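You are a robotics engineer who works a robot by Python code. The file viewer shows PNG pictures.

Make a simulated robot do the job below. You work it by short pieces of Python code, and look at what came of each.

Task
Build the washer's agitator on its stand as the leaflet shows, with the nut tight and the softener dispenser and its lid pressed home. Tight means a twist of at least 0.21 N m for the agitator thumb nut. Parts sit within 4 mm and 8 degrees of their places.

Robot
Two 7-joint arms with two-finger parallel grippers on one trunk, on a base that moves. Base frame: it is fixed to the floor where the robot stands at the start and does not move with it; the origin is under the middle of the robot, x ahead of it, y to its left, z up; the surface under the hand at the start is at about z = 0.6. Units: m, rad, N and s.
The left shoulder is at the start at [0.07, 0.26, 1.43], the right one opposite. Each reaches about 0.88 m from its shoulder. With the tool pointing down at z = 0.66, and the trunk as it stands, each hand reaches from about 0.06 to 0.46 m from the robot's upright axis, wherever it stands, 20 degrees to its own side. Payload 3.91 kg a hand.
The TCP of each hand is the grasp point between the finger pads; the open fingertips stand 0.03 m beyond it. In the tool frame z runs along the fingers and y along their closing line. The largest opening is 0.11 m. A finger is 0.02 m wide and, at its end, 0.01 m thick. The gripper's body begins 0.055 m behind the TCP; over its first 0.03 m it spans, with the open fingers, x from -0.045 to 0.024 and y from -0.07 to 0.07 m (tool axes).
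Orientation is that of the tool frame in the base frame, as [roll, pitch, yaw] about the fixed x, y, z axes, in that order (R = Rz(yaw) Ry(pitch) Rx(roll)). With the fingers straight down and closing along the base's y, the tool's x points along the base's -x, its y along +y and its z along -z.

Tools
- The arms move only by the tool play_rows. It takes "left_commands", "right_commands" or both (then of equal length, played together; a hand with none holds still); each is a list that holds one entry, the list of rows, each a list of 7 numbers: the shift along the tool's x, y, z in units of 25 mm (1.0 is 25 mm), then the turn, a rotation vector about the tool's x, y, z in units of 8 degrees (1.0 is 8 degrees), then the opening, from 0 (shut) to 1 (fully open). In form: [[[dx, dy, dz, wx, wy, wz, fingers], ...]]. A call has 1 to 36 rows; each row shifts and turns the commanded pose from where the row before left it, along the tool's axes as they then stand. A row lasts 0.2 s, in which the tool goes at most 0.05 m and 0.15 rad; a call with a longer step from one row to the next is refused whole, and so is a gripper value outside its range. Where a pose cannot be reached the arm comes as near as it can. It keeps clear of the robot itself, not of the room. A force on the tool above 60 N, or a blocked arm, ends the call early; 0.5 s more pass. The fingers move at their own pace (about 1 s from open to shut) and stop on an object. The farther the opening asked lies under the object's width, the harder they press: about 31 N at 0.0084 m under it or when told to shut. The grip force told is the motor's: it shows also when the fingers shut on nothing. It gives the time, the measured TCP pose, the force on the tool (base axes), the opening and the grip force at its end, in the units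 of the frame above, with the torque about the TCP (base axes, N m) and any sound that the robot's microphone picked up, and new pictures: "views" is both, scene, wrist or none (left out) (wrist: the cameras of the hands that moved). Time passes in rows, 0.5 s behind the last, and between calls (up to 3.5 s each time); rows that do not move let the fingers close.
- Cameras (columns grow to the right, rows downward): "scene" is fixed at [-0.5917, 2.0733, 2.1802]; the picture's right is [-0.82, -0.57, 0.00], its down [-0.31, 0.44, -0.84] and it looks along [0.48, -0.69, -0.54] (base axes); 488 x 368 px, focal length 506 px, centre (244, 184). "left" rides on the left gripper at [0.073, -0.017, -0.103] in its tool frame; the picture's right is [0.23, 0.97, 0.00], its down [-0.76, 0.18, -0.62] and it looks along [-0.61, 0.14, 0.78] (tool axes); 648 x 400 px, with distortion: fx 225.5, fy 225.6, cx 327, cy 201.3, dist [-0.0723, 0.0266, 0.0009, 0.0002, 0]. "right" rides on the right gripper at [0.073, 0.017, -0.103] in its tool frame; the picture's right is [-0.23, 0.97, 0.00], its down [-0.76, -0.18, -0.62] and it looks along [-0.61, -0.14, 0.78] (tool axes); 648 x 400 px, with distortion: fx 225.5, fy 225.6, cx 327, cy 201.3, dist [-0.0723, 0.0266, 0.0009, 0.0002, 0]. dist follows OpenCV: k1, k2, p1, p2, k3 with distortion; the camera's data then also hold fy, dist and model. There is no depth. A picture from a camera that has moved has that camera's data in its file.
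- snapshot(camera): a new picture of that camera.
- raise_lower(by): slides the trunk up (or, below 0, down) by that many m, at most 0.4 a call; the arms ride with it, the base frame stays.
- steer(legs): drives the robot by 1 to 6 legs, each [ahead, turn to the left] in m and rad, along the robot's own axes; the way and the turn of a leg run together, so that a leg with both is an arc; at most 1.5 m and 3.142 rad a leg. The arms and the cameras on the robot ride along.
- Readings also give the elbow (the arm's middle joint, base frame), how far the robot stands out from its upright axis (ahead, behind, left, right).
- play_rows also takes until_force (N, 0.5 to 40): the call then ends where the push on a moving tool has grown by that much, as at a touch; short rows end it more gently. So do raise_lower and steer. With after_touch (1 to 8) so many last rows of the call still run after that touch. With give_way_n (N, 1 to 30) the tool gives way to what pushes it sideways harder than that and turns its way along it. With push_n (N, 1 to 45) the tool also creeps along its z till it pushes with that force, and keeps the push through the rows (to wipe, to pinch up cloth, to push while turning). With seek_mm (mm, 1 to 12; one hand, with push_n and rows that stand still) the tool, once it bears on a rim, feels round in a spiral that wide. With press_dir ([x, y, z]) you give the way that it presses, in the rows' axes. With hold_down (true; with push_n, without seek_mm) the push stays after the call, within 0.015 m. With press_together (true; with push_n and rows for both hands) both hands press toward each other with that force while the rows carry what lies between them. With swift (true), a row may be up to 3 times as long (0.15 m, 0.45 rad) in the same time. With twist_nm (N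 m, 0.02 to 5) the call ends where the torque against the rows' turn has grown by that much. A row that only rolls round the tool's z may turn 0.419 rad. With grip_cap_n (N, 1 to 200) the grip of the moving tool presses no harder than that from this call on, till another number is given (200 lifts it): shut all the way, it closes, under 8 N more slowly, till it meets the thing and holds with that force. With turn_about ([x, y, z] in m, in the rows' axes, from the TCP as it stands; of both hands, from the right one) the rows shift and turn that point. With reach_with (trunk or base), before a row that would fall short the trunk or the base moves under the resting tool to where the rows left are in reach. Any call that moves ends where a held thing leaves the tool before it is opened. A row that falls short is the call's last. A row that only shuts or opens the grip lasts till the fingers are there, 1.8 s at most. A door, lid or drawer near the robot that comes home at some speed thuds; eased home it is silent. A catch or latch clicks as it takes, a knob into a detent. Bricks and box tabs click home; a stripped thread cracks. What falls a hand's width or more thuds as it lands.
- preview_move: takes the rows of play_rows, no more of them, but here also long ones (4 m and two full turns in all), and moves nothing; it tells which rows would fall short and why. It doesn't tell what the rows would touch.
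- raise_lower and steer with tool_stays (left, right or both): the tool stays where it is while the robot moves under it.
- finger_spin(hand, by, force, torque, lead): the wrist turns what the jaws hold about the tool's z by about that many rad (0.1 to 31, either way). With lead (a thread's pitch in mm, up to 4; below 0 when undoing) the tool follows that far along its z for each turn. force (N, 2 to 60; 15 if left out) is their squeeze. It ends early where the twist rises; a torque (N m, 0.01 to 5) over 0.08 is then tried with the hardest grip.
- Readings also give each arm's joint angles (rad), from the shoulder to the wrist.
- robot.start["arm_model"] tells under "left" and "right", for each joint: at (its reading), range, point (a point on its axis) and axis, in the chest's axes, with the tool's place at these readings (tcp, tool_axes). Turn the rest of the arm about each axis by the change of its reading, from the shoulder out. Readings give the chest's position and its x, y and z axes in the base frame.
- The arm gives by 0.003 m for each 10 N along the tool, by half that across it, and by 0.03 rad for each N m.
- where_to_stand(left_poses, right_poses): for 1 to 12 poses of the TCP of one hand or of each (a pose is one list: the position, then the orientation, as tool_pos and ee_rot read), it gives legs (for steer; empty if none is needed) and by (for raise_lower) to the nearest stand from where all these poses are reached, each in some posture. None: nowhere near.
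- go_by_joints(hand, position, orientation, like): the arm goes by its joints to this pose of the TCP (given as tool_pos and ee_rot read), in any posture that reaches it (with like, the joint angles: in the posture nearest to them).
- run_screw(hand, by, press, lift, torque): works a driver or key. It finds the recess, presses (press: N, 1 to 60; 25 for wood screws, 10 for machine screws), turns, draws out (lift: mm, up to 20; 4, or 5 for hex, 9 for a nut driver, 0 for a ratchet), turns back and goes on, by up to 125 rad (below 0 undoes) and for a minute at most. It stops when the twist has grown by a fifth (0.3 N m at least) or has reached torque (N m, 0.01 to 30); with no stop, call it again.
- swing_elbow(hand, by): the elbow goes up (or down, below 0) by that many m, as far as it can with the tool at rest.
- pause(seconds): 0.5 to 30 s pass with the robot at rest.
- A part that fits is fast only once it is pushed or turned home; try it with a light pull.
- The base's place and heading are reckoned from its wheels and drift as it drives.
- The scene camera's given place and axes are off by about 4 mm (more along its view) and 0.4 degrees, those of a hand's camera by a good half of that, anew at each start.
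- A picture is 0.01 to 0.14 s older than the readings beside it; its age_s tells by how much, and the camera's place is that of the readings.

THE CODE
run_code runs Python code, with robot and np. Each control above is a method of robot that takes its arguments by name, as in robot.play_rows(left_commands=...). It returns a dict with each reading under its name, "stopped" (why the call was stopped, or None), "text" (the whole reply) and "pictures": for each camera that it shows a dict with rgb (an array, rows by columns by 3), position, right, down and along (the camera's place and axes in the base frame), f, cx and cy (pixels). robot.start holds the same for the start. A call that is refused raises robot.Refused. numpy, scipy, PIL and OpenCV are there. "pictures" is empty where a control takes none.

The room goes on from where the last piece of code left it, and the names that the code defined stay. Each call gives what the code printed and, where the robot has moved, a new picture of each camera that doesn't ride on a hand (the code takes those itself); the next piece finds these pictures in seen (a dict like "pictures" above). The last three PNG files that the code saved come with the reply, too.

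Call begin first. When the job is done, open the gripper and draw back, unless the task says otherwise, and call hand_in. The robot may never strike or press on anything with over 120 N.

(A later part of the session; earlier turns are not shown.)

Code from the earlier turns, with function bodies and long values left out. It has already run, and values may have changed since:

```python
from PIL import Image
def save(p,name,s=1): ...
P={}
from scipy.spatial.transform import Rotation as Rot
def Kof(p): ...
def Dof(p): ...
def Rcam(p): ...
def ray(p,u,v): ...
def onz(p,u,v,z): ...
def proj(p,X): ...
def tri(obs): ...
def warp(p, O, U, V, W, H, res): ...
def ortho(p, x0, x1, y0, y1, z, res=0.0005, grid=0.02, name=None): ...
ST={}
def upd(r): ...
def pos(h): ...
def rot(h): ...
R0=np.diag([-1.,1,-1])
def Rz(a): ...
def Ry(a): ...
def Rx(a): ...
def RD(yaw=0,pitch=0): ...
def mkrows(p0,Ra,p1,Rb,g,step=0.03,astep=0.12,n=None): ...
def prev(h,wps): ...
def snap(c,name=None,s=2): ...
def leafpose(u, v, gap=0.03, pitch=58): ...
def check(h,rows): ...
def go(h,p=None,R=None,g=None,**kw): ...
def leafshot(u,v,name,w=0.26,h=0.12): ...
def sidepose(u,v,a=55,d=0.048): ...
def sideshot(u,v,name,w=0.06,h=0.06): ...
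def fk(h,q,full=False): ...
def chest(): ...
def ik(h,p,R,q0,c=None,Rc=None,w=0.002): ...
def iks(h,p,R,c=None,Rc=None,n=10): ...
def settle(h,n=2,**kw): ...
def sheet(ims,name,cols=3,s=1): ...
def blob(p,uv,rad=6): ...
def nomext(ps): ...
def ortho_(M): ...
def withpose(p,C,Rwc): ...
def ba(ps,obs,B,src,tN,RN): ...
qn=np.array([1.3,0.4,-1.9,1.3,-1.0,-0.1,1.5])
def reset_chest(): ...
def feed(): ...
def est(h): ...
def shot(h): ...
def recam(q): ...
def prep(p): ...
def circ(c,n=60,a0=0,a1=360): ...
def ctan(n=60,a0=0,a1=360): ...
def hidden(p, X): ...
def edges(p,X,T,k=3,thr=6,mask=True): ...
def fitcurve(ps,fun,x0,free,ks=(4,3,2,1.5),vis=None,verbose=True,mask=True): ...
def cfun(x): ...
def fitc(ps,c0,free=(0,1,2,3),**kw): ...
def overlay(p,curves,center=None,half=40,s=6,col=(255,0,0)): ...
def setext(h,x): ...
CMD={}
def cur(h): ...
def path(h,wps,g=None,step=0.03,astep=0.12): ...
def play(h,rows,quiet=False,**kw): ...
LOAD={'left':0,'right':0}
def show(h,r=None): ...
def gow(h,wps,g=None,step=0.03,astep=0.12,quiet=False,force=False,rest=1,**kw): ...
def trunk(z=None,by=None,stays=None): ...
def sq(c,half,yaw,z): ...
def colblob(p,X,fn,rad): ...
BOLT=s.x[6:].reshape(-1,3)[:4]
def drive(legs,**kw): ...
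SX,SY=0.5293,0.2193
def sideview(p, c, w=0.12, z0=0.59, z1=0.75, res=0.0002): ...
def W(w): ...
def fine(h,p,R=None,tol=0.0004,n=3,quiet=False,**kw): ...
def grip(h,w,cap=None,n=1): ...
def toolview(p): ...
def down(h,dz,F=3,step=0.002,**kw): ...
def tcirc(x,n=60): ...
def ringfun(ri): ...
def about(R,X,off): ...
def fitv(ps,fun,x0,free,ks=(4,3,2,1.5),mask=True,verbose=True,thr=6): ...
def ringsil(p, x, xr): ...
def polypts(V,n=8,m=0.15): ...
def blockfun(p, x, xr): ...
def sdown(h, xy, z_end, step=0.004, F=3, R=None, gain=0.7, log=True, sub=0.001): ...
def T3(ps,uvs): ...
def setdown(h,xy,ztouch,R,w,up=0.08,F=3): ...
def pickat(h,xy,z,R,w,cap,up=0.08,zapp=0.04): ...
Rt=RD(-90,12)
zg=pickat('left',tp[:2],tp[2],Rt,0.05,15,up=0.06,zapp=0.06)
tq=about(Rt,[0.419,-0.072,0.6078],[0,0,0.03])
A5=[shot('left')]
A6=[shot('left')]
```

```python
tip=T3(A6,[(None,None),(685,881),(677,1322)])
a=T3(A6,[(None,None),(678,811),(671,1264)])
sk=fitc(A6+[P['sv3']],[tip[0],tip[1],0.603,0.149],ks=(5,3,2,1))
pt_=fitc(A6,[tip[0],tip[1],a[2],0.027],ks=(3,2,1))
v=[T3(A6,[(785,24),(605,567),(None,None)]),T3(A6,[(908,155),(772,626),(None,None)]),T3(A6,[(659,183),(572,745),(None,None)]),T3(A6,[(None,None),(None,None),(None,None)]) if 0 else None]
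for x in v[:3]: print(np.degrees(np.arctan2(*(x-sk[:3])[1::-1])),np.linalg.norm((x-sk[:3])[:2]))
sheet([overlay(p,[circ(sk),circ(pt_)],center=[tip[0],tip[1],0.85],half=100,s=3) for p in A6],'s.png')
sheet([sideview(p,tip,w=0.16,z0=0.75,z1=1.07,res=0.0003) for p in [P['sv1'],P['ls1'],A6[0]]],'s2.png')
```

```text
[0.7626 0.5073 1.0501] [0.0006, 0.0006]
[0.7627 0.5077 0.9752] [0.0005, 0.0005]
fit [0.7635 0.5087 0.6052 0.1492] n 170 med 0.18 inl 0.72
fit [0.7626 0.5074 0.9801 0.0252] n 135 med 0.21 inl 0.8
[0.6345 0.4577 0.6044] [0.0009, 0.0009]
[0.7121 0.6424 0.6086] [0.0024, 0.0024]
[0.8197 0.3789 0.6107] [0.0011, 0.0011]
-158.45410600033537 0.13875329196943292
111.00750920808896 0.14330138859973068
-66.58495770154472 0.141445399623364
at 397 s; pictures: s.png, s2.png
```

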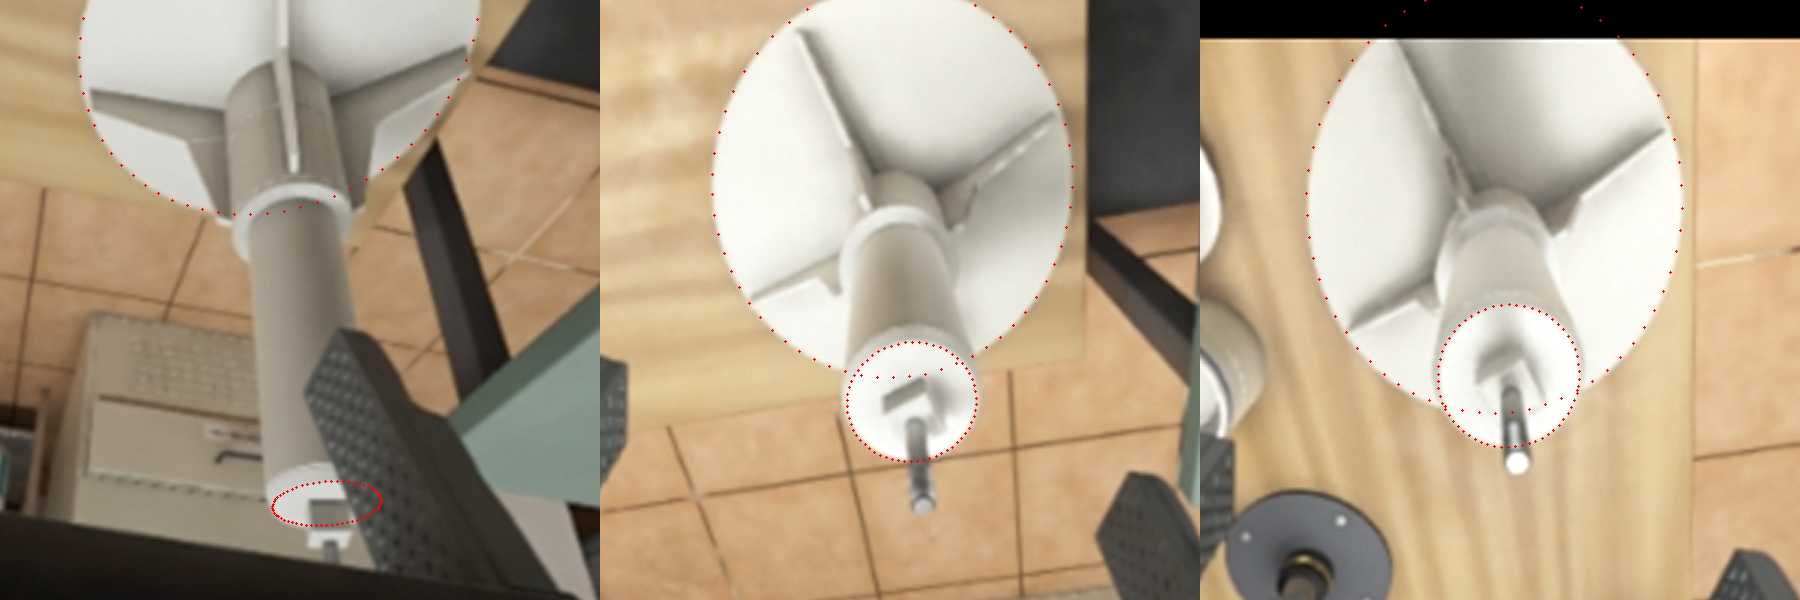

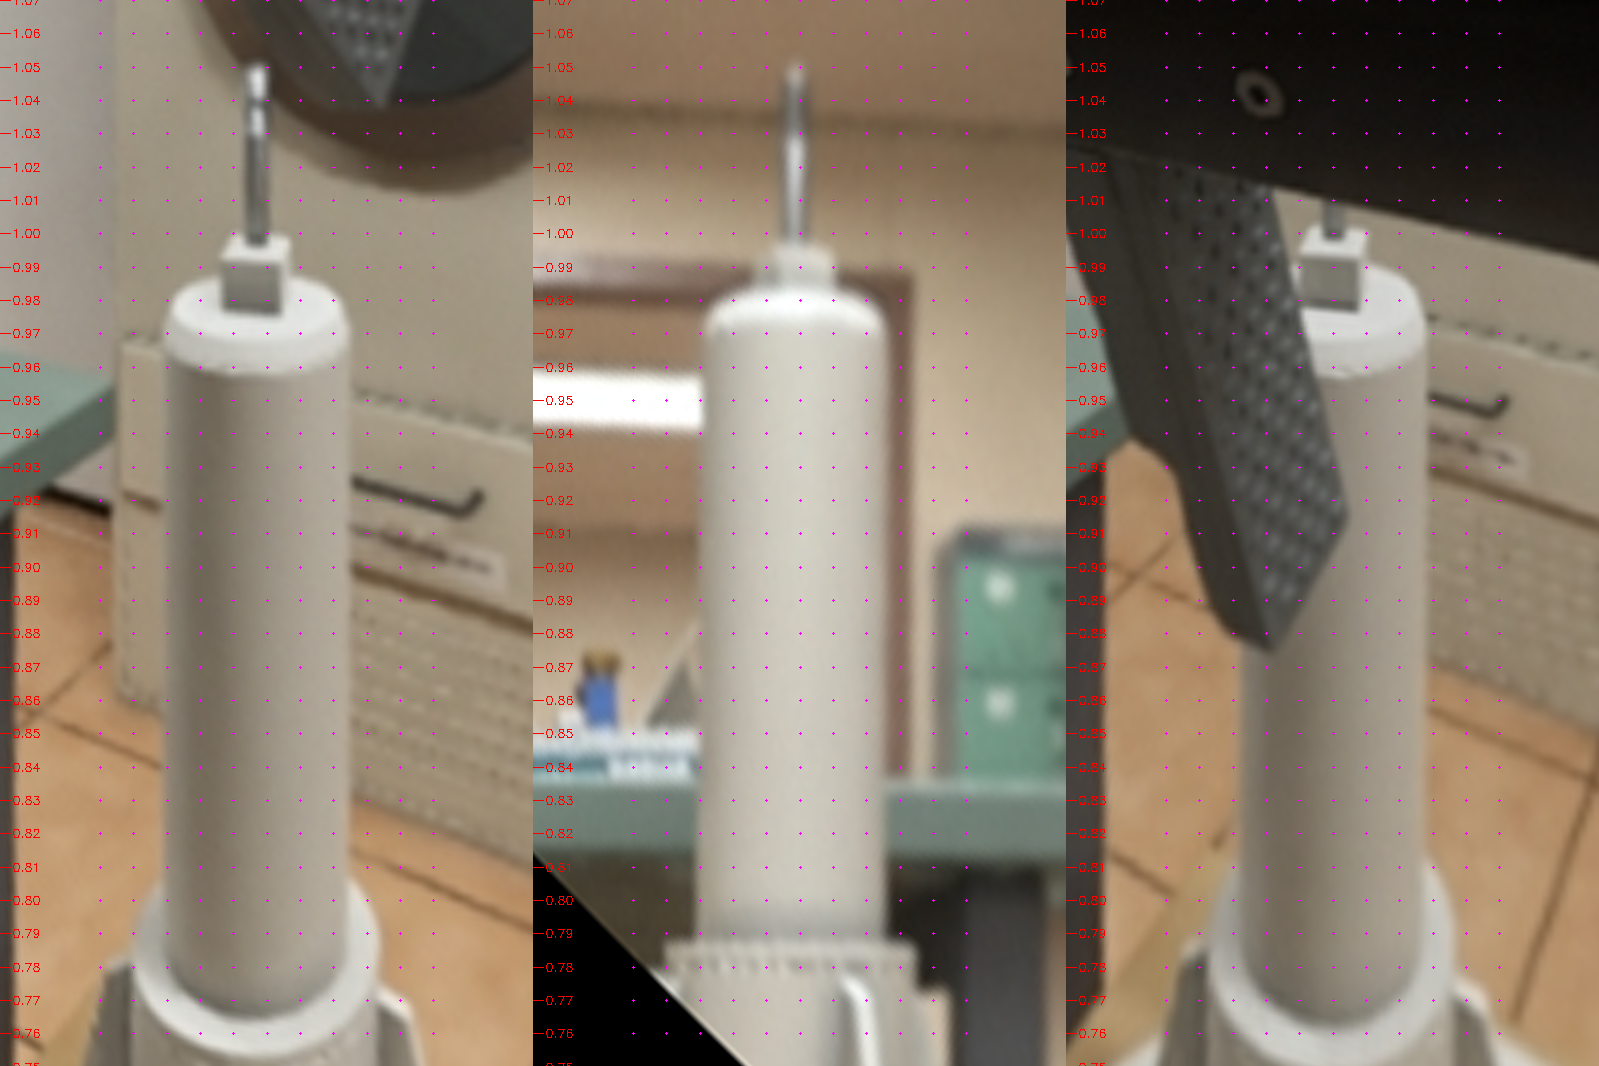

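```python
AX=np.array([0.7627,0.5075])
Rg=RD(22-90); Rp=RD(3-90)
prev('left',[([*AX,1.013],Rg)])
prev('left',[([*AX,1.013],Rg),([*AX,1.17],Rg),([0.72,0.30,1.17],Rp),([SX,SY,1.17],Rp),([SX,SY,1.03],Rp)])
for hd in [-35,-25,-15]:
  for P_,R_ in [([*AX,1.013],Rg),([SX,SY,1.17],Rp)]:
    for cz in [1.35,1.428]:
        q,e=ik('left',P_,R_,qn,np.array([0.037,0.002,cz]),Rz(hd)); print(hd,cz,round(e,4),q.round(2))
```

```text
left hand would fall short: row 1 (row 1: joint 1 at its end (1 is at the shoulder); short by 0.019 m and 0.122 rad; another posture of the arm reaches the last pose; with reach_with the robot looks for a place from which the rows are in reach)
left hand would fall short: row 1 (row 1: joint 1 at its end (1 is at the shoulder); short by 0.019 m and 0.122 rad; another posture of the arm reaches the last pose; with reach_with the robot looks for a place from which the rows are in reach)
-35 1.35 0.0 [ 1.5   1.31 -2.07  0.55 -1.23  0.46  0.32]
-35 1.428 0.0 [ 1.16  1.2  -2.05  0.44 -0.96  0.67  0.49]
-35 1.35 0.0287 [ 2.67  1.26 -2.55  2.49 -1.45  0.29  1.76]
-35 1.428 0.0049 [ 2.47  1.43 -2.55  2.49 -1.45  0.01  1.67]
-25 1.35 0.0001 [ 1.53  0.98 -2.32  0.44 -1.14  0.68  0.44]
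-25 1.428 0.0001 [ 1.29  0.91 -2.41  0.35 -0.81  0.85  0.7 ]
-25 1.35 0.0 [ 2.41  1.12 -2.31  2.4  -1.35  0.26  1.67]
-25 1.428 0.0 [ 2.09  1.15 -2.23  2.37 -1.3   0.02  1.64]
-15 1.35 0.0064 [ 1.5   0.68 -2.55  0.32 -0.97  0.9   0.63]
-15 1.428 0.0115 [ 1.3   0.65 -2.55  0.24 -0.71  0.93  0.83]
-15 1.35 0.0 [ 2.24  0.85 -2.2   2.24 -1.23  0.27  1.61]
-15 1.428 0.0 [ 1.99  0.87 -2.16  2.21 -1.2   0.06  1.59]
at 397 s; pictures: scene
```

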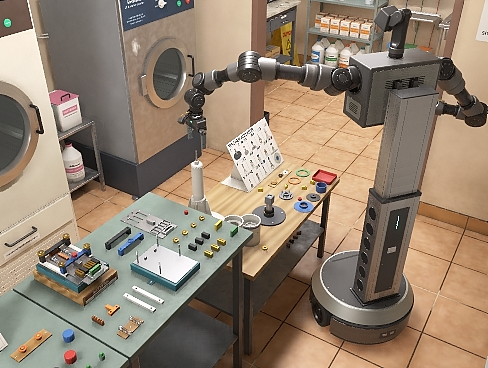

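```python
def gj(h,p,R,like=None):
    kw={} if like is None else {'like':[float(x) for x in like]}
    r=upd(robot.go_by_joints(hand=h,position=[float(x) for x in p],orientation=[float(x) for x in Rot.from_matrix(R).as_euler('xyz')],**kw)); CMD.pop(h,None); show(h,r); print(ST[h+'_joint angles']); return r
gow('left',[([0.74,0.48,1.16],None),([0.62,0.28,1.15],RD(-90))])
print(ST['left_joint angles'])
go('left',[0.64,0.10,1.08],RD(-90)); print(ST['left_joint angles'])
r=drive([[0,0.175]])
print(ST['left_joint angles'],ST['left_tool_pos'])
```

```text
left p=[0.6182 0.2793 1.1504] rpy=[  0.3  -0.2 -90.3] F=[-0.4, 0.7, 0.2] T=[0.02, 0.03, 0.03] w=0.1101 gf=0.1
[-0.002, 1.874, -0.291, 2.112, -1.162, 0.112, 1.129]
left p=[0.6367 0.1003 1.079 ] rpy=[  0.1   0.2 -90.2] F=[0.6, 0.1, 0.0] T=[0.0, 0.0, -0.01] w=0.1101 gf=0.1
[-1.037, 2.279, 0.433, 2.018, -0.796, 0.03, 1.578]
None [0.0438, -0.0, -0.446] []
[-1.035, 2.279, 0.431, 2.016, -0.796, 0.031, 1.574] [0.6112, 0.2022, 1.0793]
at 403 s; pictures: scene
```

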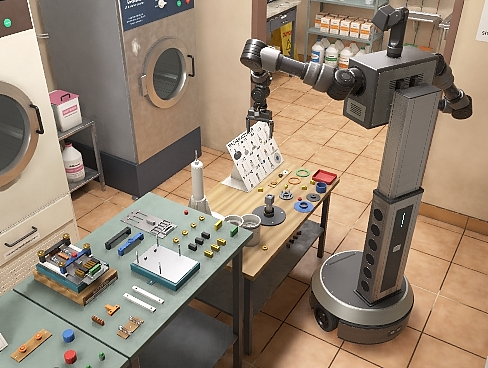

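```python
q,e=ik('left',[0.62,0.15,1.15],RD(-90),np.array([1.9,0.8,-2.2,1.9,-1.1,0,1.5])); print(q,e)
gj('left',[0.62,0.15,1.15],RD(-90),q)
prev('left',[([0.70,0.40,1.16],Rg),([*AX,1.12],Rg),([*AX,1.013],Rg),([*AX,1.165],Rg),([0.72,0.30,1.165],Rp),([SX,SY,1.165],Rp),([SX,SY,1.03],Rp)])
```

```text
[ 2.0042  0.9132 -2.1862  2.0069 -1.2251  0.1257  1.478 ] 1.2114048793921595e-05
left p=[0.6206 0.1501 1.1505] rpy=[  0.1  -0.1 -90.1] F=[1.0, -0.3, -0.1] T=[0.0, -0.01, 0.02] w=0.1101 gf=0.0
[2.018, 0.915, -2.211, 2.011, -1.206, 0.124, 1.475]
every row is in reach
at 410 s; pictures: scene
```

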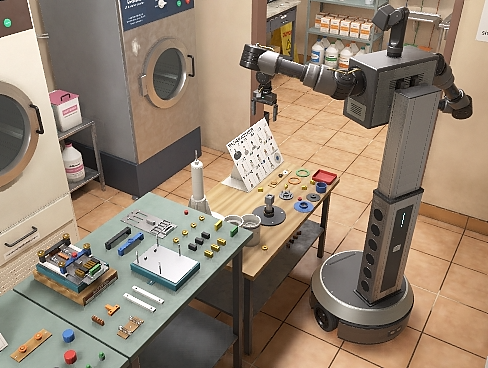

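```python
def locstand(ps):
    out=[]
    for p in ps:
        d=[]
        for b in BOLT:
            uv=blob(p,proj(p,b)[0])
            if uv is not None: d.append(onz(p,*uv,b[2])-b)
        print(np.round(np.array(d)[:,:2]*1000,1).tolist()); out.append(np.median(d,0))
    return BOLT.mean(0)+np.mean(out,0)
go('left',[SX,SY,0.86],RD(-90),quiet=True); a=[shot('left')]
go('left',[SX,SY,0.86],RD(-180),quiet=True); a.append(shot('left'))
go('left',[SX,SY,0.86],RD(-3),quiet=True); a.append(shot('left'))
print(locstand(a))
gow('left',[([SX+0.04,SY,1.12],RD(-60)),([0.70,0.40,1.14],Rg),([*AX,1.11],Rg)],quiet=True)
fine('left',[*AX,1.06],Rg); A7=[shot('left')]
def sqfun(p,x,xr): return polypts(sq(x,x[4],np.degrees(x[3]*10),x[2]))
x=fitc(A7,[*AX,0.9815,0.0245],free=(0,1,3),ks=(3,2,1))
ortho(A7[0],AX[0]-0.035,AX[0]+0.035,AX[1]-0.035,AX[1]+0.035,0.997,res=0.0001,name='o.png',grid=0.01)
Image.fromarray(overlay(A7[0],[circ(x),polypts(sq(AX,0.009,22,0.997))[0],polypts(sq(AX,0.009,22,0.982))[0]],half=50,s=8)).save('s.png')
```

```text
[[0.5, -0.8], [0.7, -0.6], [1.0, -0.9], [0.8, -1.1]]
[[0.3, -1.3], [0.7, -1.4], [0.6, -1.6], [0.3, -1.8]]
[[0.9, -0.3], [0.7, -0.2], [0.7, -0.5], [0.9, -0.5]]
[0.5302 0.2188 0.6134]
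left p=[0.763  0.5079 1.0603] rpy=[ -0.2   0.1 -67.9] F=[-0.6, 0.4, 0.2] T=[-0.02, -0.03, 0.03] w=0.1101 gf=0.1
fit [0.7619 0.5087 0.9815 0.0248] n 60 med 0.09 inl 0.95
at 430 s; pictures: scene, o.png, s.png
```

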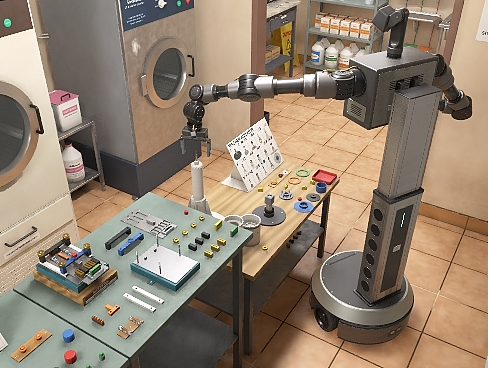

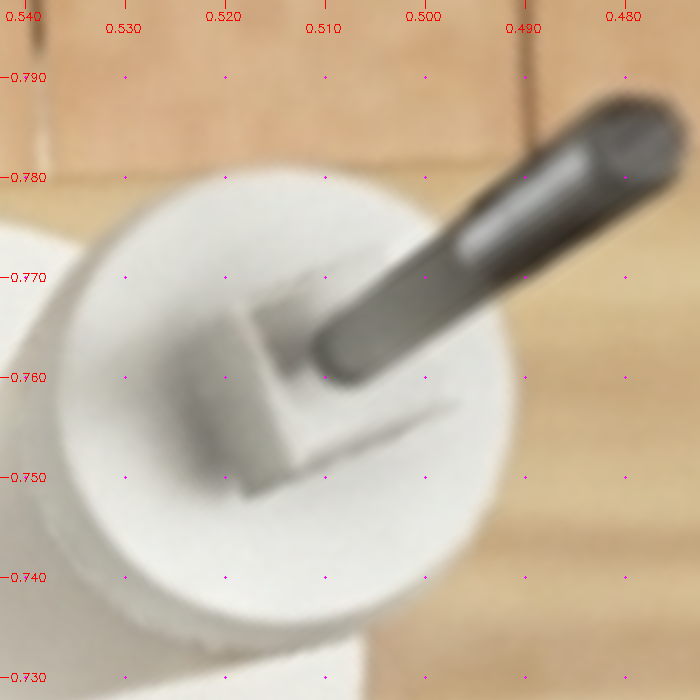

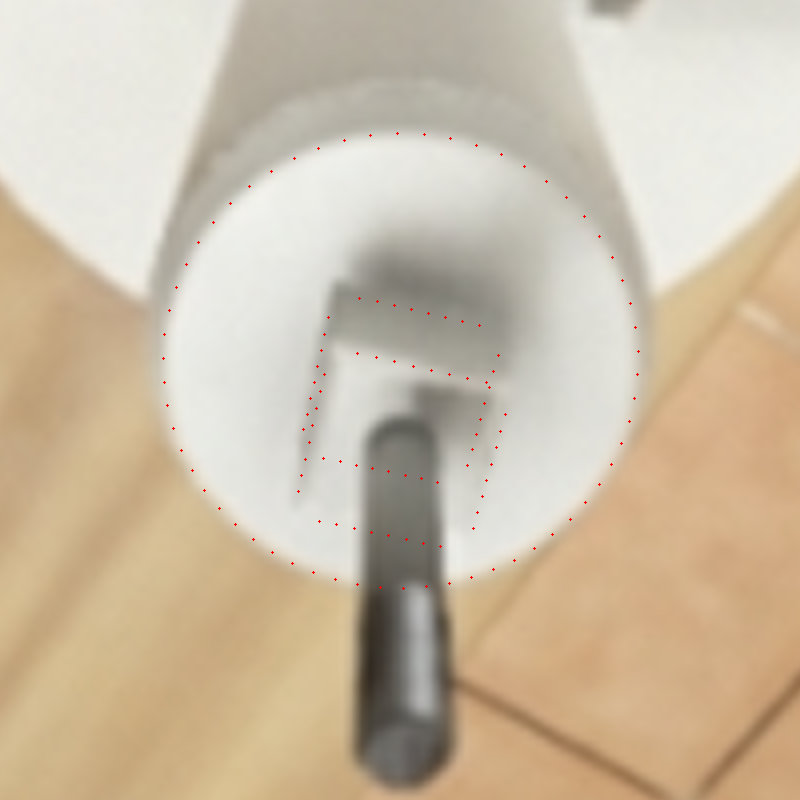

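```python
SX,SY=0.5302,0.2188; AX=np.array([0.7622,0.5080])
grip('left',0.04,cap=200)
go('left',[*AX,1.02],Rg,step=0.004,until_force=3,rest=0,quiet=True)
fine('left',[*AX,1.016],Rg)
r=down('left',0.007,2,0.0007)
z0=est('left')[0][2]; print(z0)
fine('left',[*AX,z0+0.001],Rg)
r=upd(robot.pause(seconds=1)); show('left')
grip('left',0.0); pa=shot('left')
go('left',cur('left')[0]+[0,0,0.015],None,step=0.002,rest=3)
r=upd(robot.pause(seconds=1)); show('left'); pb=shot('left')
sheet([pa['rgb'][:240,200:460],pb['rgb'][:240,200:460]],'s.png',s=3)
```

```text
left p=[0.7629 0.5077 1.0598] rpy=[ -0.2   0.2 -67.9] F=[0.8, 0.1, 0.0] T=[0.0, 0.04, -0.05] w=0.0401 gf=0.1
left p=[0.7627 0.5081 1.0169] rpy=[  0.4   0.2 -67.9] F=[-0.4, 0.0, -0.6] T=[0.05, 0.01, -0.02] w=0.0401 gf=0.0
left p=[0.7622 0.5086 1.011 ] rpy=[  0.2   0.3 -67.9] F=[0.0, 0.5, -0.9] T=[-0.01, -0.01, 0.01] w=0.0401 gf=0.2 STOP:stopped in row 10 (left hand): the force on the tool changed by as much as was asked; the commanded pose now lies on the row's line, as far along as the tool got | stopped in row 10 (left hand): the force on the tool changed by as much as was asked; the commanded pose now lies on the row's line, as far along as the tool got
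1.0110123652708147
left p=[0.763  0.5083 1.0124] rpy=[  0.    0.1 -67.9] F=[-0.4, 0.6, -0.7] T=[-0.04, 0.0, 0.0] w=0.0401 gf=0.0
left p=[0.7628 0.5085 1.0114] rpy=[ -0.    0.2 -67.9] F=[0.2, 0.0, -0.1] T=[-0.02, -0.02, 0.02] w=0.0401 gf=0.0
left p=[0.7628 0.5086 1.0113] rpy=[ -0.    0.2 -67.8] F=[-0.6, -0.5, 0.3] T=[0.04, -0.01, 0.05] w=0.0178 gf=30.5
left p=[0.7612 0.5074 1.0279] rpy=[ -0.    0.4 -67.9] F=[0.6, 0.3, -8.0] T=[0.05, 0.02, 0.02] w=0.0178 gf=30.9
left p=[0.7618 0.5066 1.0278] rpy=[  0.    0.2 -67.9] F=[-0.4, 0.0, -7.0] T=[-0.01, 0.0, 0.01] w=0.0178 gf=30.9
at 447 s; pictures: scene, s.png
```

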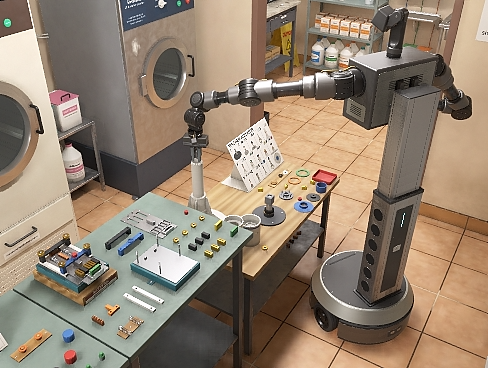

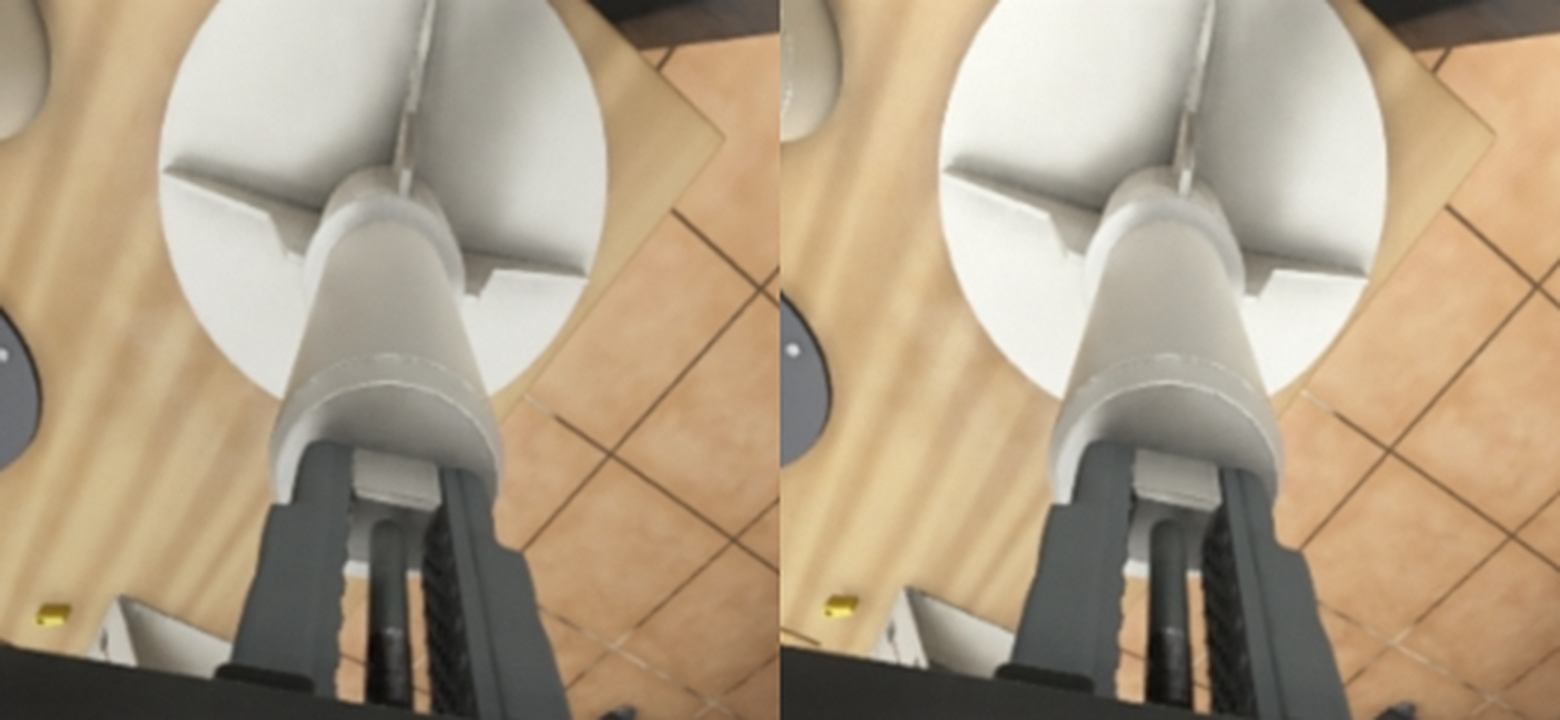

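```python
LOAD['left']=7.2
go('left',[*AX,1.165],Rg,step=0.008,rest=2)
gow('left',[([0.72,0.31,1.165],Rp)],step=0.008,astep=0.02,rest=2)
gow('left',[([SX,SY,1.165],Rp)],step=0.008,rest=3)
pc=shot('left')
x0=fitc([toolview(pa)],[0,0,0.605-1.0113,0.149],free=(0,1),ks=(3,2,1))
x1=fitc([toolview(pc)],[0,0,0.605-1.0113,0.149],free=(0,1),ks=(3,2,1))
save(pc,'a.png',2); print(ST['left_joint angles'])
```

```text
left p=[0.7626 0.5079 1.1667] rpy=[ -0.2  -0.2 -67.8] F=[-0.1, 0.5, -7.4] T=[-0.03, 0.04, 0.0] w=0.0178 gf=31.5
left p=[0.7203 0.3087 1.1682] rpy=[ -0.1  -0.1 -87. ] F=[0.2, -0.9, -7.6] T=[0.07, -0.04, 0.0] w=0.0178 gf=31.0
left p=[0.5302 0.2193 1.1682] rpy=[ -0.2  -0.1 -87. ] F=[-0.4, 0.0, -7.4] T=[0.01, 0.01, 0.0] w=0.0178 gf=30.8
fit [ 0.0022  0.0008 -0.4063  0.149 ] n 36 med 0.06 inl 0.97
fit [ 0.0026  0.0004 -0.4063  0.149 ] n 36 med 0.14 inl 0.97
[2.112, 1.19, -2.129, 2.402, -1.393, 0.096, 1.66]
at 463 s; pictures: scene, a.png
```

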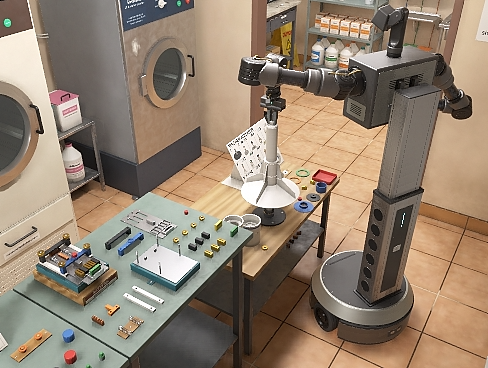

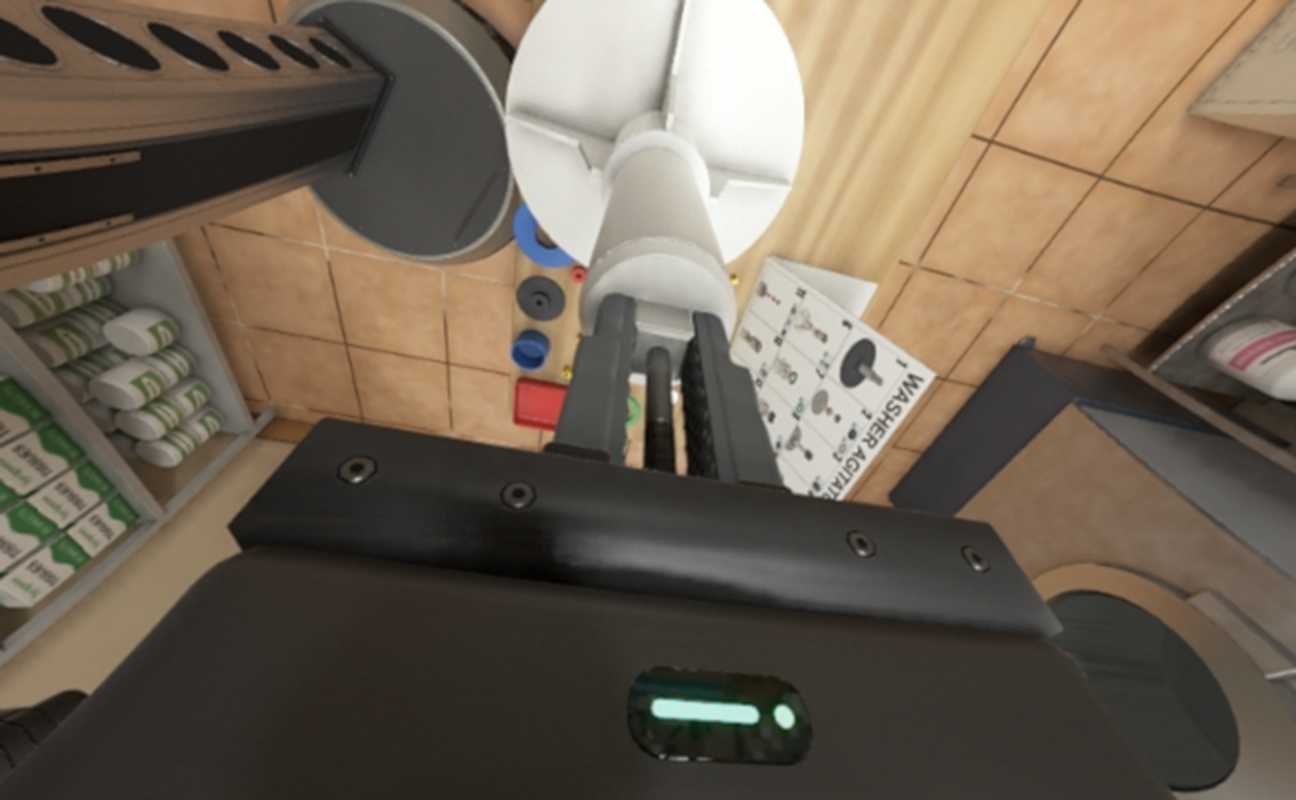

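```python
def skirt(p):
    x=fitc([toolview(p)],[0.002,0.0005,0.605-1.0113,0.149],free=(0,1),ks=(3,2,1),verbose=False)
    return p['tp']+p['tR']@(R0.T@x[:3]),x
Rp2=RD(-87,-0.3)
fine('left',[SX-0.0004,SY,1.15],Rp2,step=0.006)
p=shot('left'); print(skirt(p))
for k in range(5):
    r=down('left',0.015,2.5,0.002,quiet=True)
    p=shot('left'); print(est('left')[0],skirt(p),ST['left_ft_force'],ST['left_torque'])
    if r['stopped']: break
```

```text
left p=[0.5292 0.2187 1.1501] rpy=[ -0.1   0.4 -87. ] F=[-0.3, -0.1, -7.7] T=[0.03, 0.02, 0.0] w=0.0178 gf=31.4
(array([0.5296, 0.2191, 0.744 ]), array([ 0.003 ,  0.0008, -0.4063,  0.149 ]))
[0.5296 0.2186 1.1356] (array([0.5295, 0.2182, 0.7291]), array([ 0.0027,  0.0005, -0.4063,  0.149 ])) [-0.8, -0.6, -7.8] [-0.03, -0.06, 0.0]
[0.5301 0.2195 1.1205] (array([0.5292, 0.2201, 0.7139]), array([ 0.0026,  0.0006, -0.4063,  0.149 ])) [-0.8, -0.2, -7.2] [-0.01, -0.03, -0.04]
[0.5296 0.2198 1.1053] (array([0.5292, 0.2201, 0.6988]), array([ 0.0027,  0.0005, -0.4063,  0.149 ])) [-0.5, 0.5, -7.6] [0.01, -0.06, 0.0]
[0.5298 0.2194 1.0888] (array([0.5282, 0.2199, 0.6823]), array([ 0.0026,  0.0005, -0.4063,  0.149 ])) [0.2, 0.1, -7.9] [0.04, 0.08, 0.02]
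[0.5308 0.2194 1.0754] (array([0.5306, 0.2195, 0.6693]), array([ 0.0026,  0.0006, -0.4063,  0.149 ])) [0.0, -0.2, -7.9] [-0.03, 0.02, -0.02]
at 476 s; pictures: scene
```

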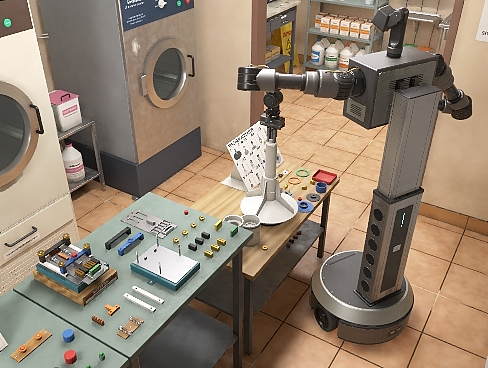

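```python
for k in range(6):
    r=down('left',0.01,3,0.0015,quiet=True)
    p=shot('left'); print(est('left')[0],skirt(p),ST['left_ft_force'],ST['left_torque'])
    if r['stopped']: break
```

```text
[0.5299 0.2183 1.0657] (array([0.5293, 0.2185, 0.6594]), array([ 0.0027,  0.0006, -0.4063,  0.149 ])) [-1.5, 0.8, -7.4] [0.01, -0.07, 0.01]
[0.5298 0.219  1.0554] (array([0.5299, 0.2195, 0.649 ]), array([ 0.0026,  0.0006, -0.4063,  0.149 ])) [0.0, 1.1, -7.4] [0.03, 0.0, 0.0]
[0.5306 0.2196 1.0456] (array([0.53  , 0.2195, 0.6391]), array([ 0.0026,  0.0006, -0.4063,  0.149 ])) [0.6, -0.7, -6.4] [-0.03, 0.01, -0.01]
[0.5304 0.2187 1.0353] (array([0.5298, 0.2185, 0.6289]), array([ 0.0026,  0.0006, -0.4063,  0.149 ])) [0.2, -0.3, -7.9] [-0.01, 0.04, -0.02]
left p=[0.5298 0.2187 1.032 ] rpy=[ -0.1   0.3 -87. ] F=[0.3, 0.9, -7.8] T=[-0.01, -0.01, 0.0] w=0.0178 gf=30.6 STOP:stopped in row 5 (left hand): the force on the tool changed by as much as was asked; the commanded pose now lies on the row's line, as far along as the tool got | stopped in row 5 (left hand): the force on the tool changed by as much as was asked; the commanded pose now lies on the row's line, as far along as the tool got
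[0.5298 0.2187 1.032 ] (array([0.5293, 0.2184, 0.6255]), array([ 0.0026,  0.0006, -0.4063,  0.149 ])) [0.3, 0.9, -7.8] [-0.01, -0.01, 0.0]
at 486 s; pictures: scene
```

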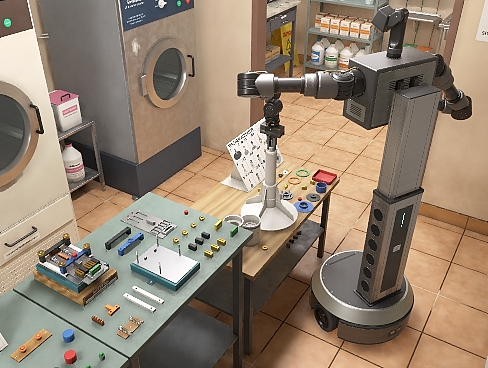

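```python
r=down('left',0.006,7,0.0005)
r=upd(robot.pause(seconds=1)); show('left')
for sgn in (1,-1):
    r=play('left',[[0,0,0,0,0,sgn*0.06,0]]*(10 if sgn>0 else 20),twist_nm=0.15)
go('left',None,RD(-87,-0.3),astep=0.01)
```

```text
left p=[0.5308 0.2196 1.032 ] rpy=[ -0.1   0.3 -87. ] F=[0.3, -0.7, -5.8] T=[-0.04, 0.02, -0.01] w=0.0178 gf=30.8 STOP:stopped in row 5 (left hand): the force on the tool changed by as much as was asked; the commanded pose now lies on the row's line, as far along as the tool got | stopped in row 5 (left hand): the force on the tool changed by as much as was asked; the commanded pose now lies on the row's line, as far along as the tool got
left p=[0.5303 0.2198 1.0316] rpy=[ -0.2   0.3 -87. ] F=[-0.1, 0.6, -4.8] T=[-0.05, -0.01, 0.02] w=0.0178 gf=31.0
left p=[0.5303 0.2189 1.0315] rpy=[ -0.1   0.3 -91.7] F=[-0.1, 0.3, -5.3] T=[0.02, -0.06, 0.01] w=0.0178 gf=31.2
left p=[0.5297 0.2191 1.0321] rpy=[  0.    0.3 -82.4] F=[0.4, -0.1, -7.0] T=[-0.01, -0.04, 0.0] w=0.0178 gf=31.2
left p=[0.5298 0.219  1.0316] rpy=[  0.1   0.3 -86.9] F=[0.5, -0.5, -4.8] T=[0.03, -0.05, 0.0] w=0.0178 gf=30.7
at 497 s; pictures: scene
```

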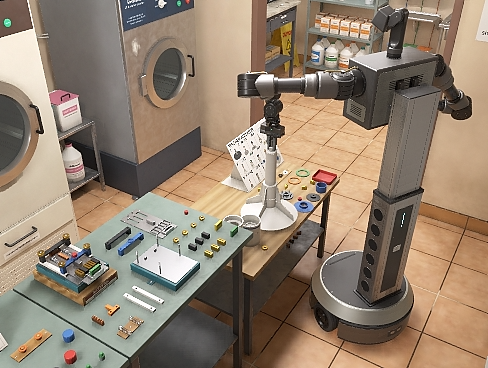

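```python
for sgn in (1,-1):
    r=play('left',[[0,0,0,0,0,sgn*0.1,0]]*(16 if sgn>0 else 30),twist_nm=0.12)
```

```text
left p=[0.53   0.2191 1.0318] rpy=[  0.    0.2 -93.8] F=[0.5, 0.1, -8.4] T=[0.06, -0.01, 0.11] w=0.0178 gf=31.2 STOP:stopped in row 11 (left hand): the torque grew by the amount asked; the commanded pose is now the measured one | stopped in row 11 (left hand): the torque grew by the amount asked; the commanded pose is now the measured one
left p=[0.5298 0.22   1.0327] rpy=[ -0.1   0.2 -80.8] F=[-0.3, -0.9, -9.1] T=[0.03, 0.01, -0.1] w=0.0178 gf=30.9 STOP:stopped in row 18 (left hand): the torque grew by the amount asked; the commanded pose is now the measured one | stopped in row 18 (left hand): the torque grew by the amount asked; the commanded pose is now the measured one
at 503 s; pictures: scene
```

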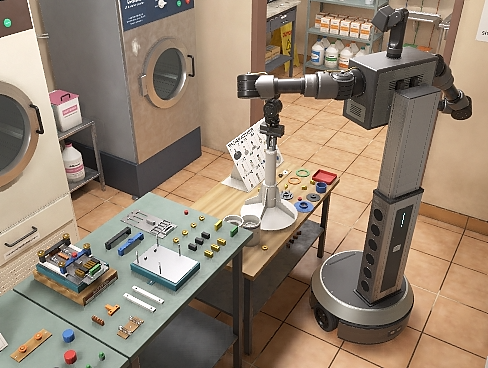

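```python
fine('left',[SX,SY,1.032],RD(-87.2,0),astep=0.015,tol=0.0007)
go('left',cur('left')[0]-[0,0,0.0018],None,step=0.0005,rest=3)
LOAD['left']=0
grip('left',0.05)
go('left',cur('left')[0]+[0,0,0.05],None,step=0.01,g=W(0.05))
fine('left',[SX,SY,1.085],RD(-87),g=1.0); settle('left',2)
A8=[shot('left')]
go('left',[SX,SY,1.085],RD(-177)); A8.append(shot('left'))
post=fitc(A8,[SX,SY,1.002,0.0248],free=(0,1,2),ks=(4,3,2,1))
sk=fitc(A8,[SX,SY,0.625,0.149],free=(0,1,2),ks=(4,3,2,1))
sheet([overlay(p,[circ(post),circ(sk)],center=[SX,SY,0.85],half=100,s=3.5) for p in A8],'s.png')
```

```text
left p=[0.5304 0.219  1.0322] rpy=[ -0.    0.  -87.2] F=[0.1, 1.1, -7.6] T=[0.36, -0.02, -0.01] w=0.0178 gf=31.4
left p=[0.5301 0.2188 1.032 ] rpy=[  0.1   0.  -87.1] F=[0.3, 0.7, -4.8] T=[0.35, -0.08, 0.04] w=0.0178 gf=31.0
left p=[0.5309 0.2185 1.0295] rpy=[  0.1  -0.  -87.1] F=[0.3, 0.3, 0.9] T=[-0.01, 0.0, 0.0] w=0.0496 gf=0.0
left p=[0.53   0.2186 1.0783] rpy=[  0.1  -0.  -87.2] F=[0.2, 0.0, 0.3] T=[0.01, -0.01, 0.0] w=0.0497 gf=0.0
left p=[0.5299 0.2188 1.0856] rpy=[ -0.1  -0.1 -86.9] F=[0.4, 0.4, 0.7] T=[-0.02, 0.01, -0.01] w=0.1094 gf=0.2
left p=[0.5302 0.2187 1.0853] rpy=[   0.1    0.  -176.9] F=[0.2, -0.3, 0.0] T=[0.0, 0.02, -0.03] w=0.1094 gf=0.1
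fit [0.5299 0.2185 1.001  0.0248] n 80 med 0.15 inl 0.74
fit [0.531  0.2169 0.6259 0.149 ] n 75 med 0.11 inl 0.95
at 517 s; pictures: scene, s.png
```

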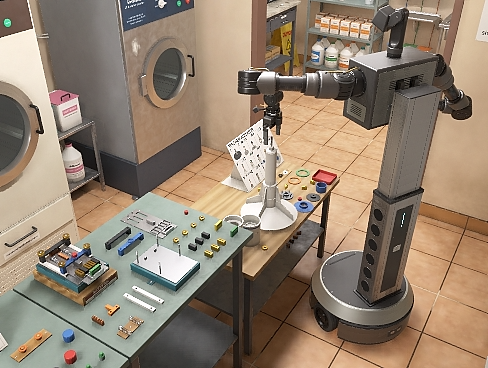

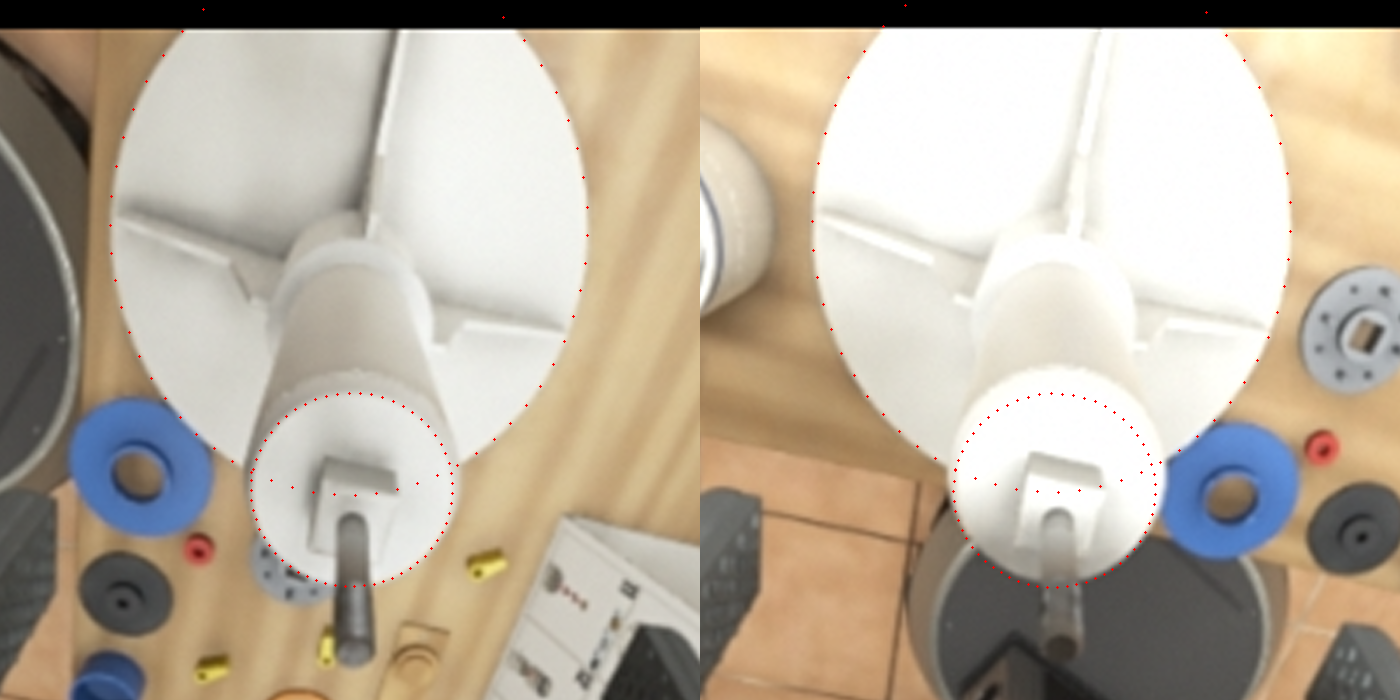

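```python
go('left',[SX,SY,1.15],RD(-177),quiet=True)
gow('left',[([0.55,0.36,1.17],RD(-90))])
r=drive([[0,0.87]])
show('left'); show('right'); print(ST['right_joint angles'],ST['right_elbow'],ST['left_elbow'],ST['chest position'])
```

```text
Traceback (most recent call last):
  File "code71", line 3, in <module>
    gow('left',[([0.55,0.36,1.17],RD(-90))])
    ~~~^^^^^^^^^^^^^^^^^^^^^^^^^^^^^^^^^^^^^
  File "code25", line 40, in gow
    if not ok: raise RuntimeError(t)
               ^^^^^^^^^^^^^^^^^^^^^
RuntimeError: left hand would fall short: row 8, 9, 10, 11, 12, 13 (row 8: joint 3, 5 at its end (1 is at the shoulder); short by 0.004 m and 0.035 rad; another posture of the arm reaches the last pose; with reach_with the robot looks for a place from which the rows are in reach)
at 518 s; pictures: scene
```

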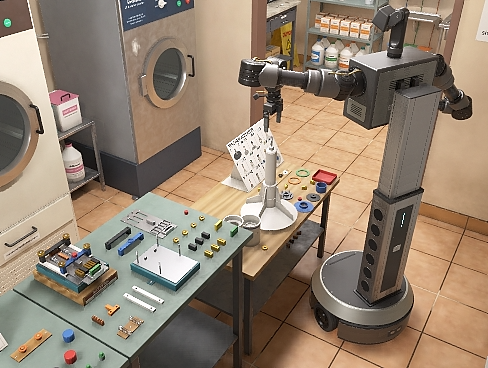

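```python
go('left',[SX+0.02,SY,1.16],RD(-90),quiet=True)
r=drive([[0,0.87]])
show('left'); show('right'); print(ST['right_joint angles'],ST['right_elbow'],ST['left_elbow'],ST['chest position'])
save(shot('right'),'a.png',2)
```

```text
None [0.0404, 0.0014, 0.435] []
left p=[0.199  0.531  1.1603] rpy=[ -0.1  -0.1 -39.8] F=[0.2, -0.4, 0.0] T=[0.01, -0.02, -0.01] w=0.1094 gf=0.1
right p=[ 0.5604 -0.1238  1.0938] rpy=[ -0.3 -59.9  24.8] F=[-0.4, 0.5, 0.0] T=[0.0, -0.01, -0.03] w=0.1100 gf=0.0
[-0.199, 0.852, -0.559, 2.496, 0.665, -1.058, 0.349] [0.3041, -0.4671, 1.1399] [-0.0077, 0.6372, 1.4673] [0.041, -0.0006, 1.3998]
at 524 s; pictures: scene, a.png
```

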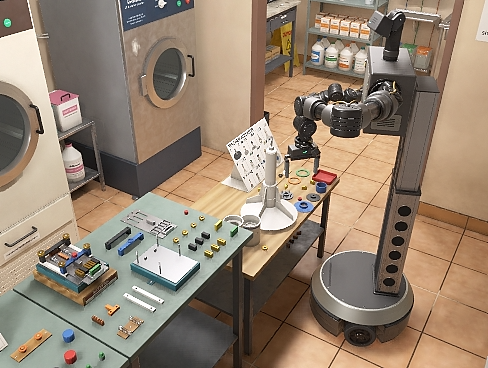

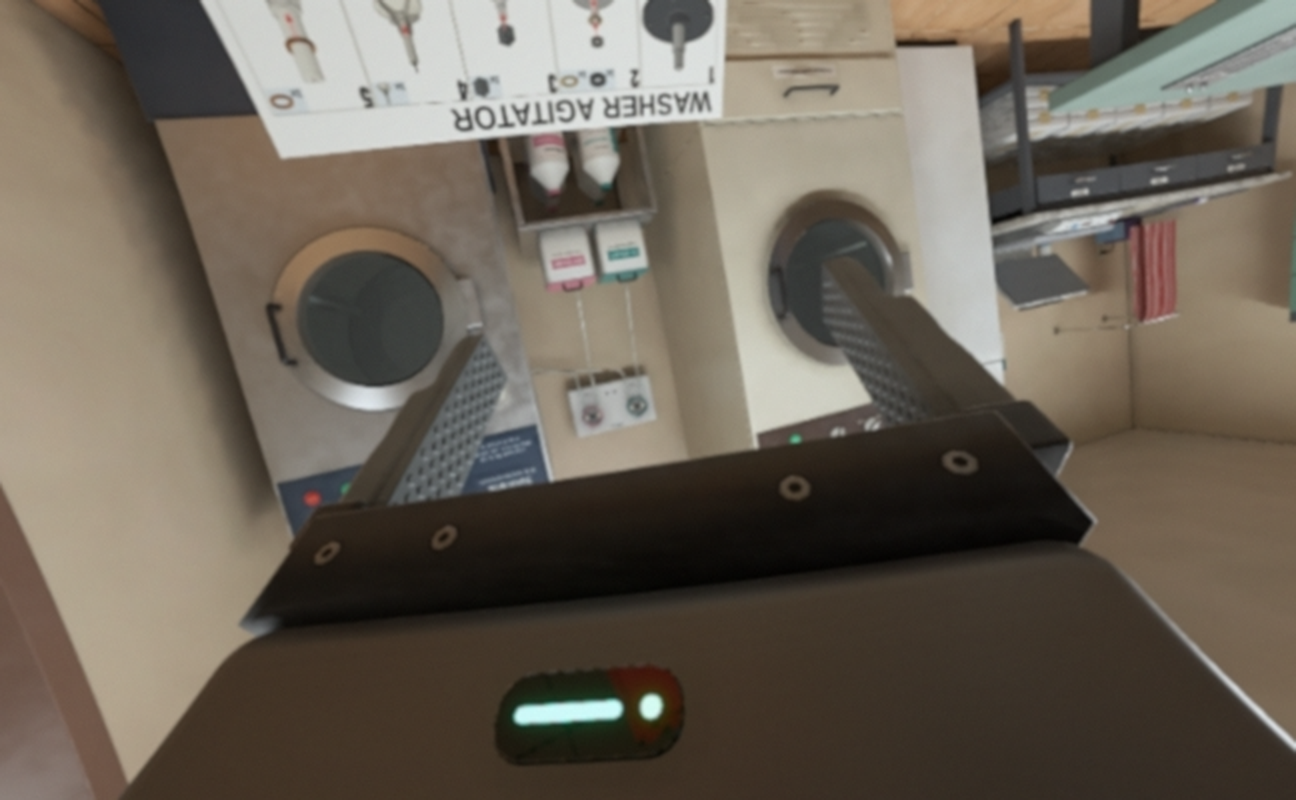

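```python
go('right',[0.58,-0.13,0.92],RD(25,30),quiet=True)
q,e=ik('right',[0.55,-0.12,0.88],RD(100),np.array([1.2,0.8,-1.9,1.7,-1.0,-0.3,1.2])); print(q,e)
gj('right',[0.55,-0.12,0.88],RD(100),q)
trunk(1.26,stays='right')
CR=[]
for (x,y,z,yaw,pit) in [(0.52,-0.10,0.80,100,0),(0.52,-0.10,0.76,25,0),(0.472,-0.0096,0.675,25,0),(0.472,-0.0096,0.675,85,0),(0.472,-0.0096,0.675,145,0),(0.472,-0.0096,0.675,205,0),(0.472,-0.0096,0.675,265,0),(0.52,-0.10,0.76,270,0),(0.54,-0.14,0.74,190,0),(0.56,-0.22,0.72,100,15)]:
    try: go('right',[x,y,z],RD(yaw,pit),quiet=True,rest=2)
    except RuntimeError as e: print(yaw,e); continue
    CR.append(shot('right')); print(est('right')[0],ST['right_joint angles'],ST['right_elbow'])
sheet([p['rgb'][:260] for p in CR],'s.png')
```

```text
[ 1.093   0.7918 -1.8043  1.7374 -1.0398 -0.4174  1.1301] 6.928365156007023e-06
right p=[ 0.5502 -0.1206  0.8797] rpy=[ 0.2  0.1 99.9] F=[0.1, 0.2, -1.1] T=[0.0, 0.02, 0.0] w=0.1100 gf=0.0
[1.103, 0.791, -1.819, 1.738, -1.035, -0.41, 1.136]
chest z 1.2607
[ 0.5213 -0.1005  0.8005] [1.239, 0.777, -1.859, 1.976, -1.169, -0.421, 1.408] [0.5616, -0.3145, 1.1578]
[ 0.5206 -0.0999  0.7608] [1.086, 0.768, -1.754, 1.864, -1.145, -0.478, 2.592] [0.5472, -0.3168, 1.1151]
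[ 0.4728 -0.011   0.6726] [0.935, 0.463, -1.789, 1.574, -1.037, -0.562, 2.587] [0.5268, -0.2175, 1.0434]
[ 0.4716 -0.0094  0.6735] [1.059, 0.415, -2.019, 1.597, -0.909, -0.48, 1.646] [0.5443, -0.1918, 1.0736]
[ 0.4718 -0.0095  0.675 ] [1.141, 0.368, -2.176, 1.613, -0.815, -0.428, 0.675] [0.5543, -0.1749, 1.0951]
[ 0.4722 -0.0095  0.6763] [1.145, 0.367, -2.175, 1.616, -0.824, -0.429, -0.368] [0.5523, -0.1748, 1.0931]
[ 0.4728 -0.01    0.6746] [1.14, 0.368, -2.176, 1.611, -0.817, -0.431, -1.424] [0.5495, -0.1736, 1.0926]
[ 0.5188 -0.1001  0.7606] [1.311, 0.688, -2.145, 1.881, -0.906, -0.4, -1.588] [0.5724, -0.2811, 1.164]
[ 0.5406 -0.1403  0.7394] [1.166, 0.822, -1.963, 1.789, -0.935, -0.405, -0.426] [0.5508, -0.3332, 1.1383]
[ 0.5593 -0.2205  0.7196] [0.878, 1.114, -1.693, 1.653, -0.66, -0.134, 0.642] [0.4842, -0.4418, 1.1344]
at 553 s; pictures: scene, s.png
```

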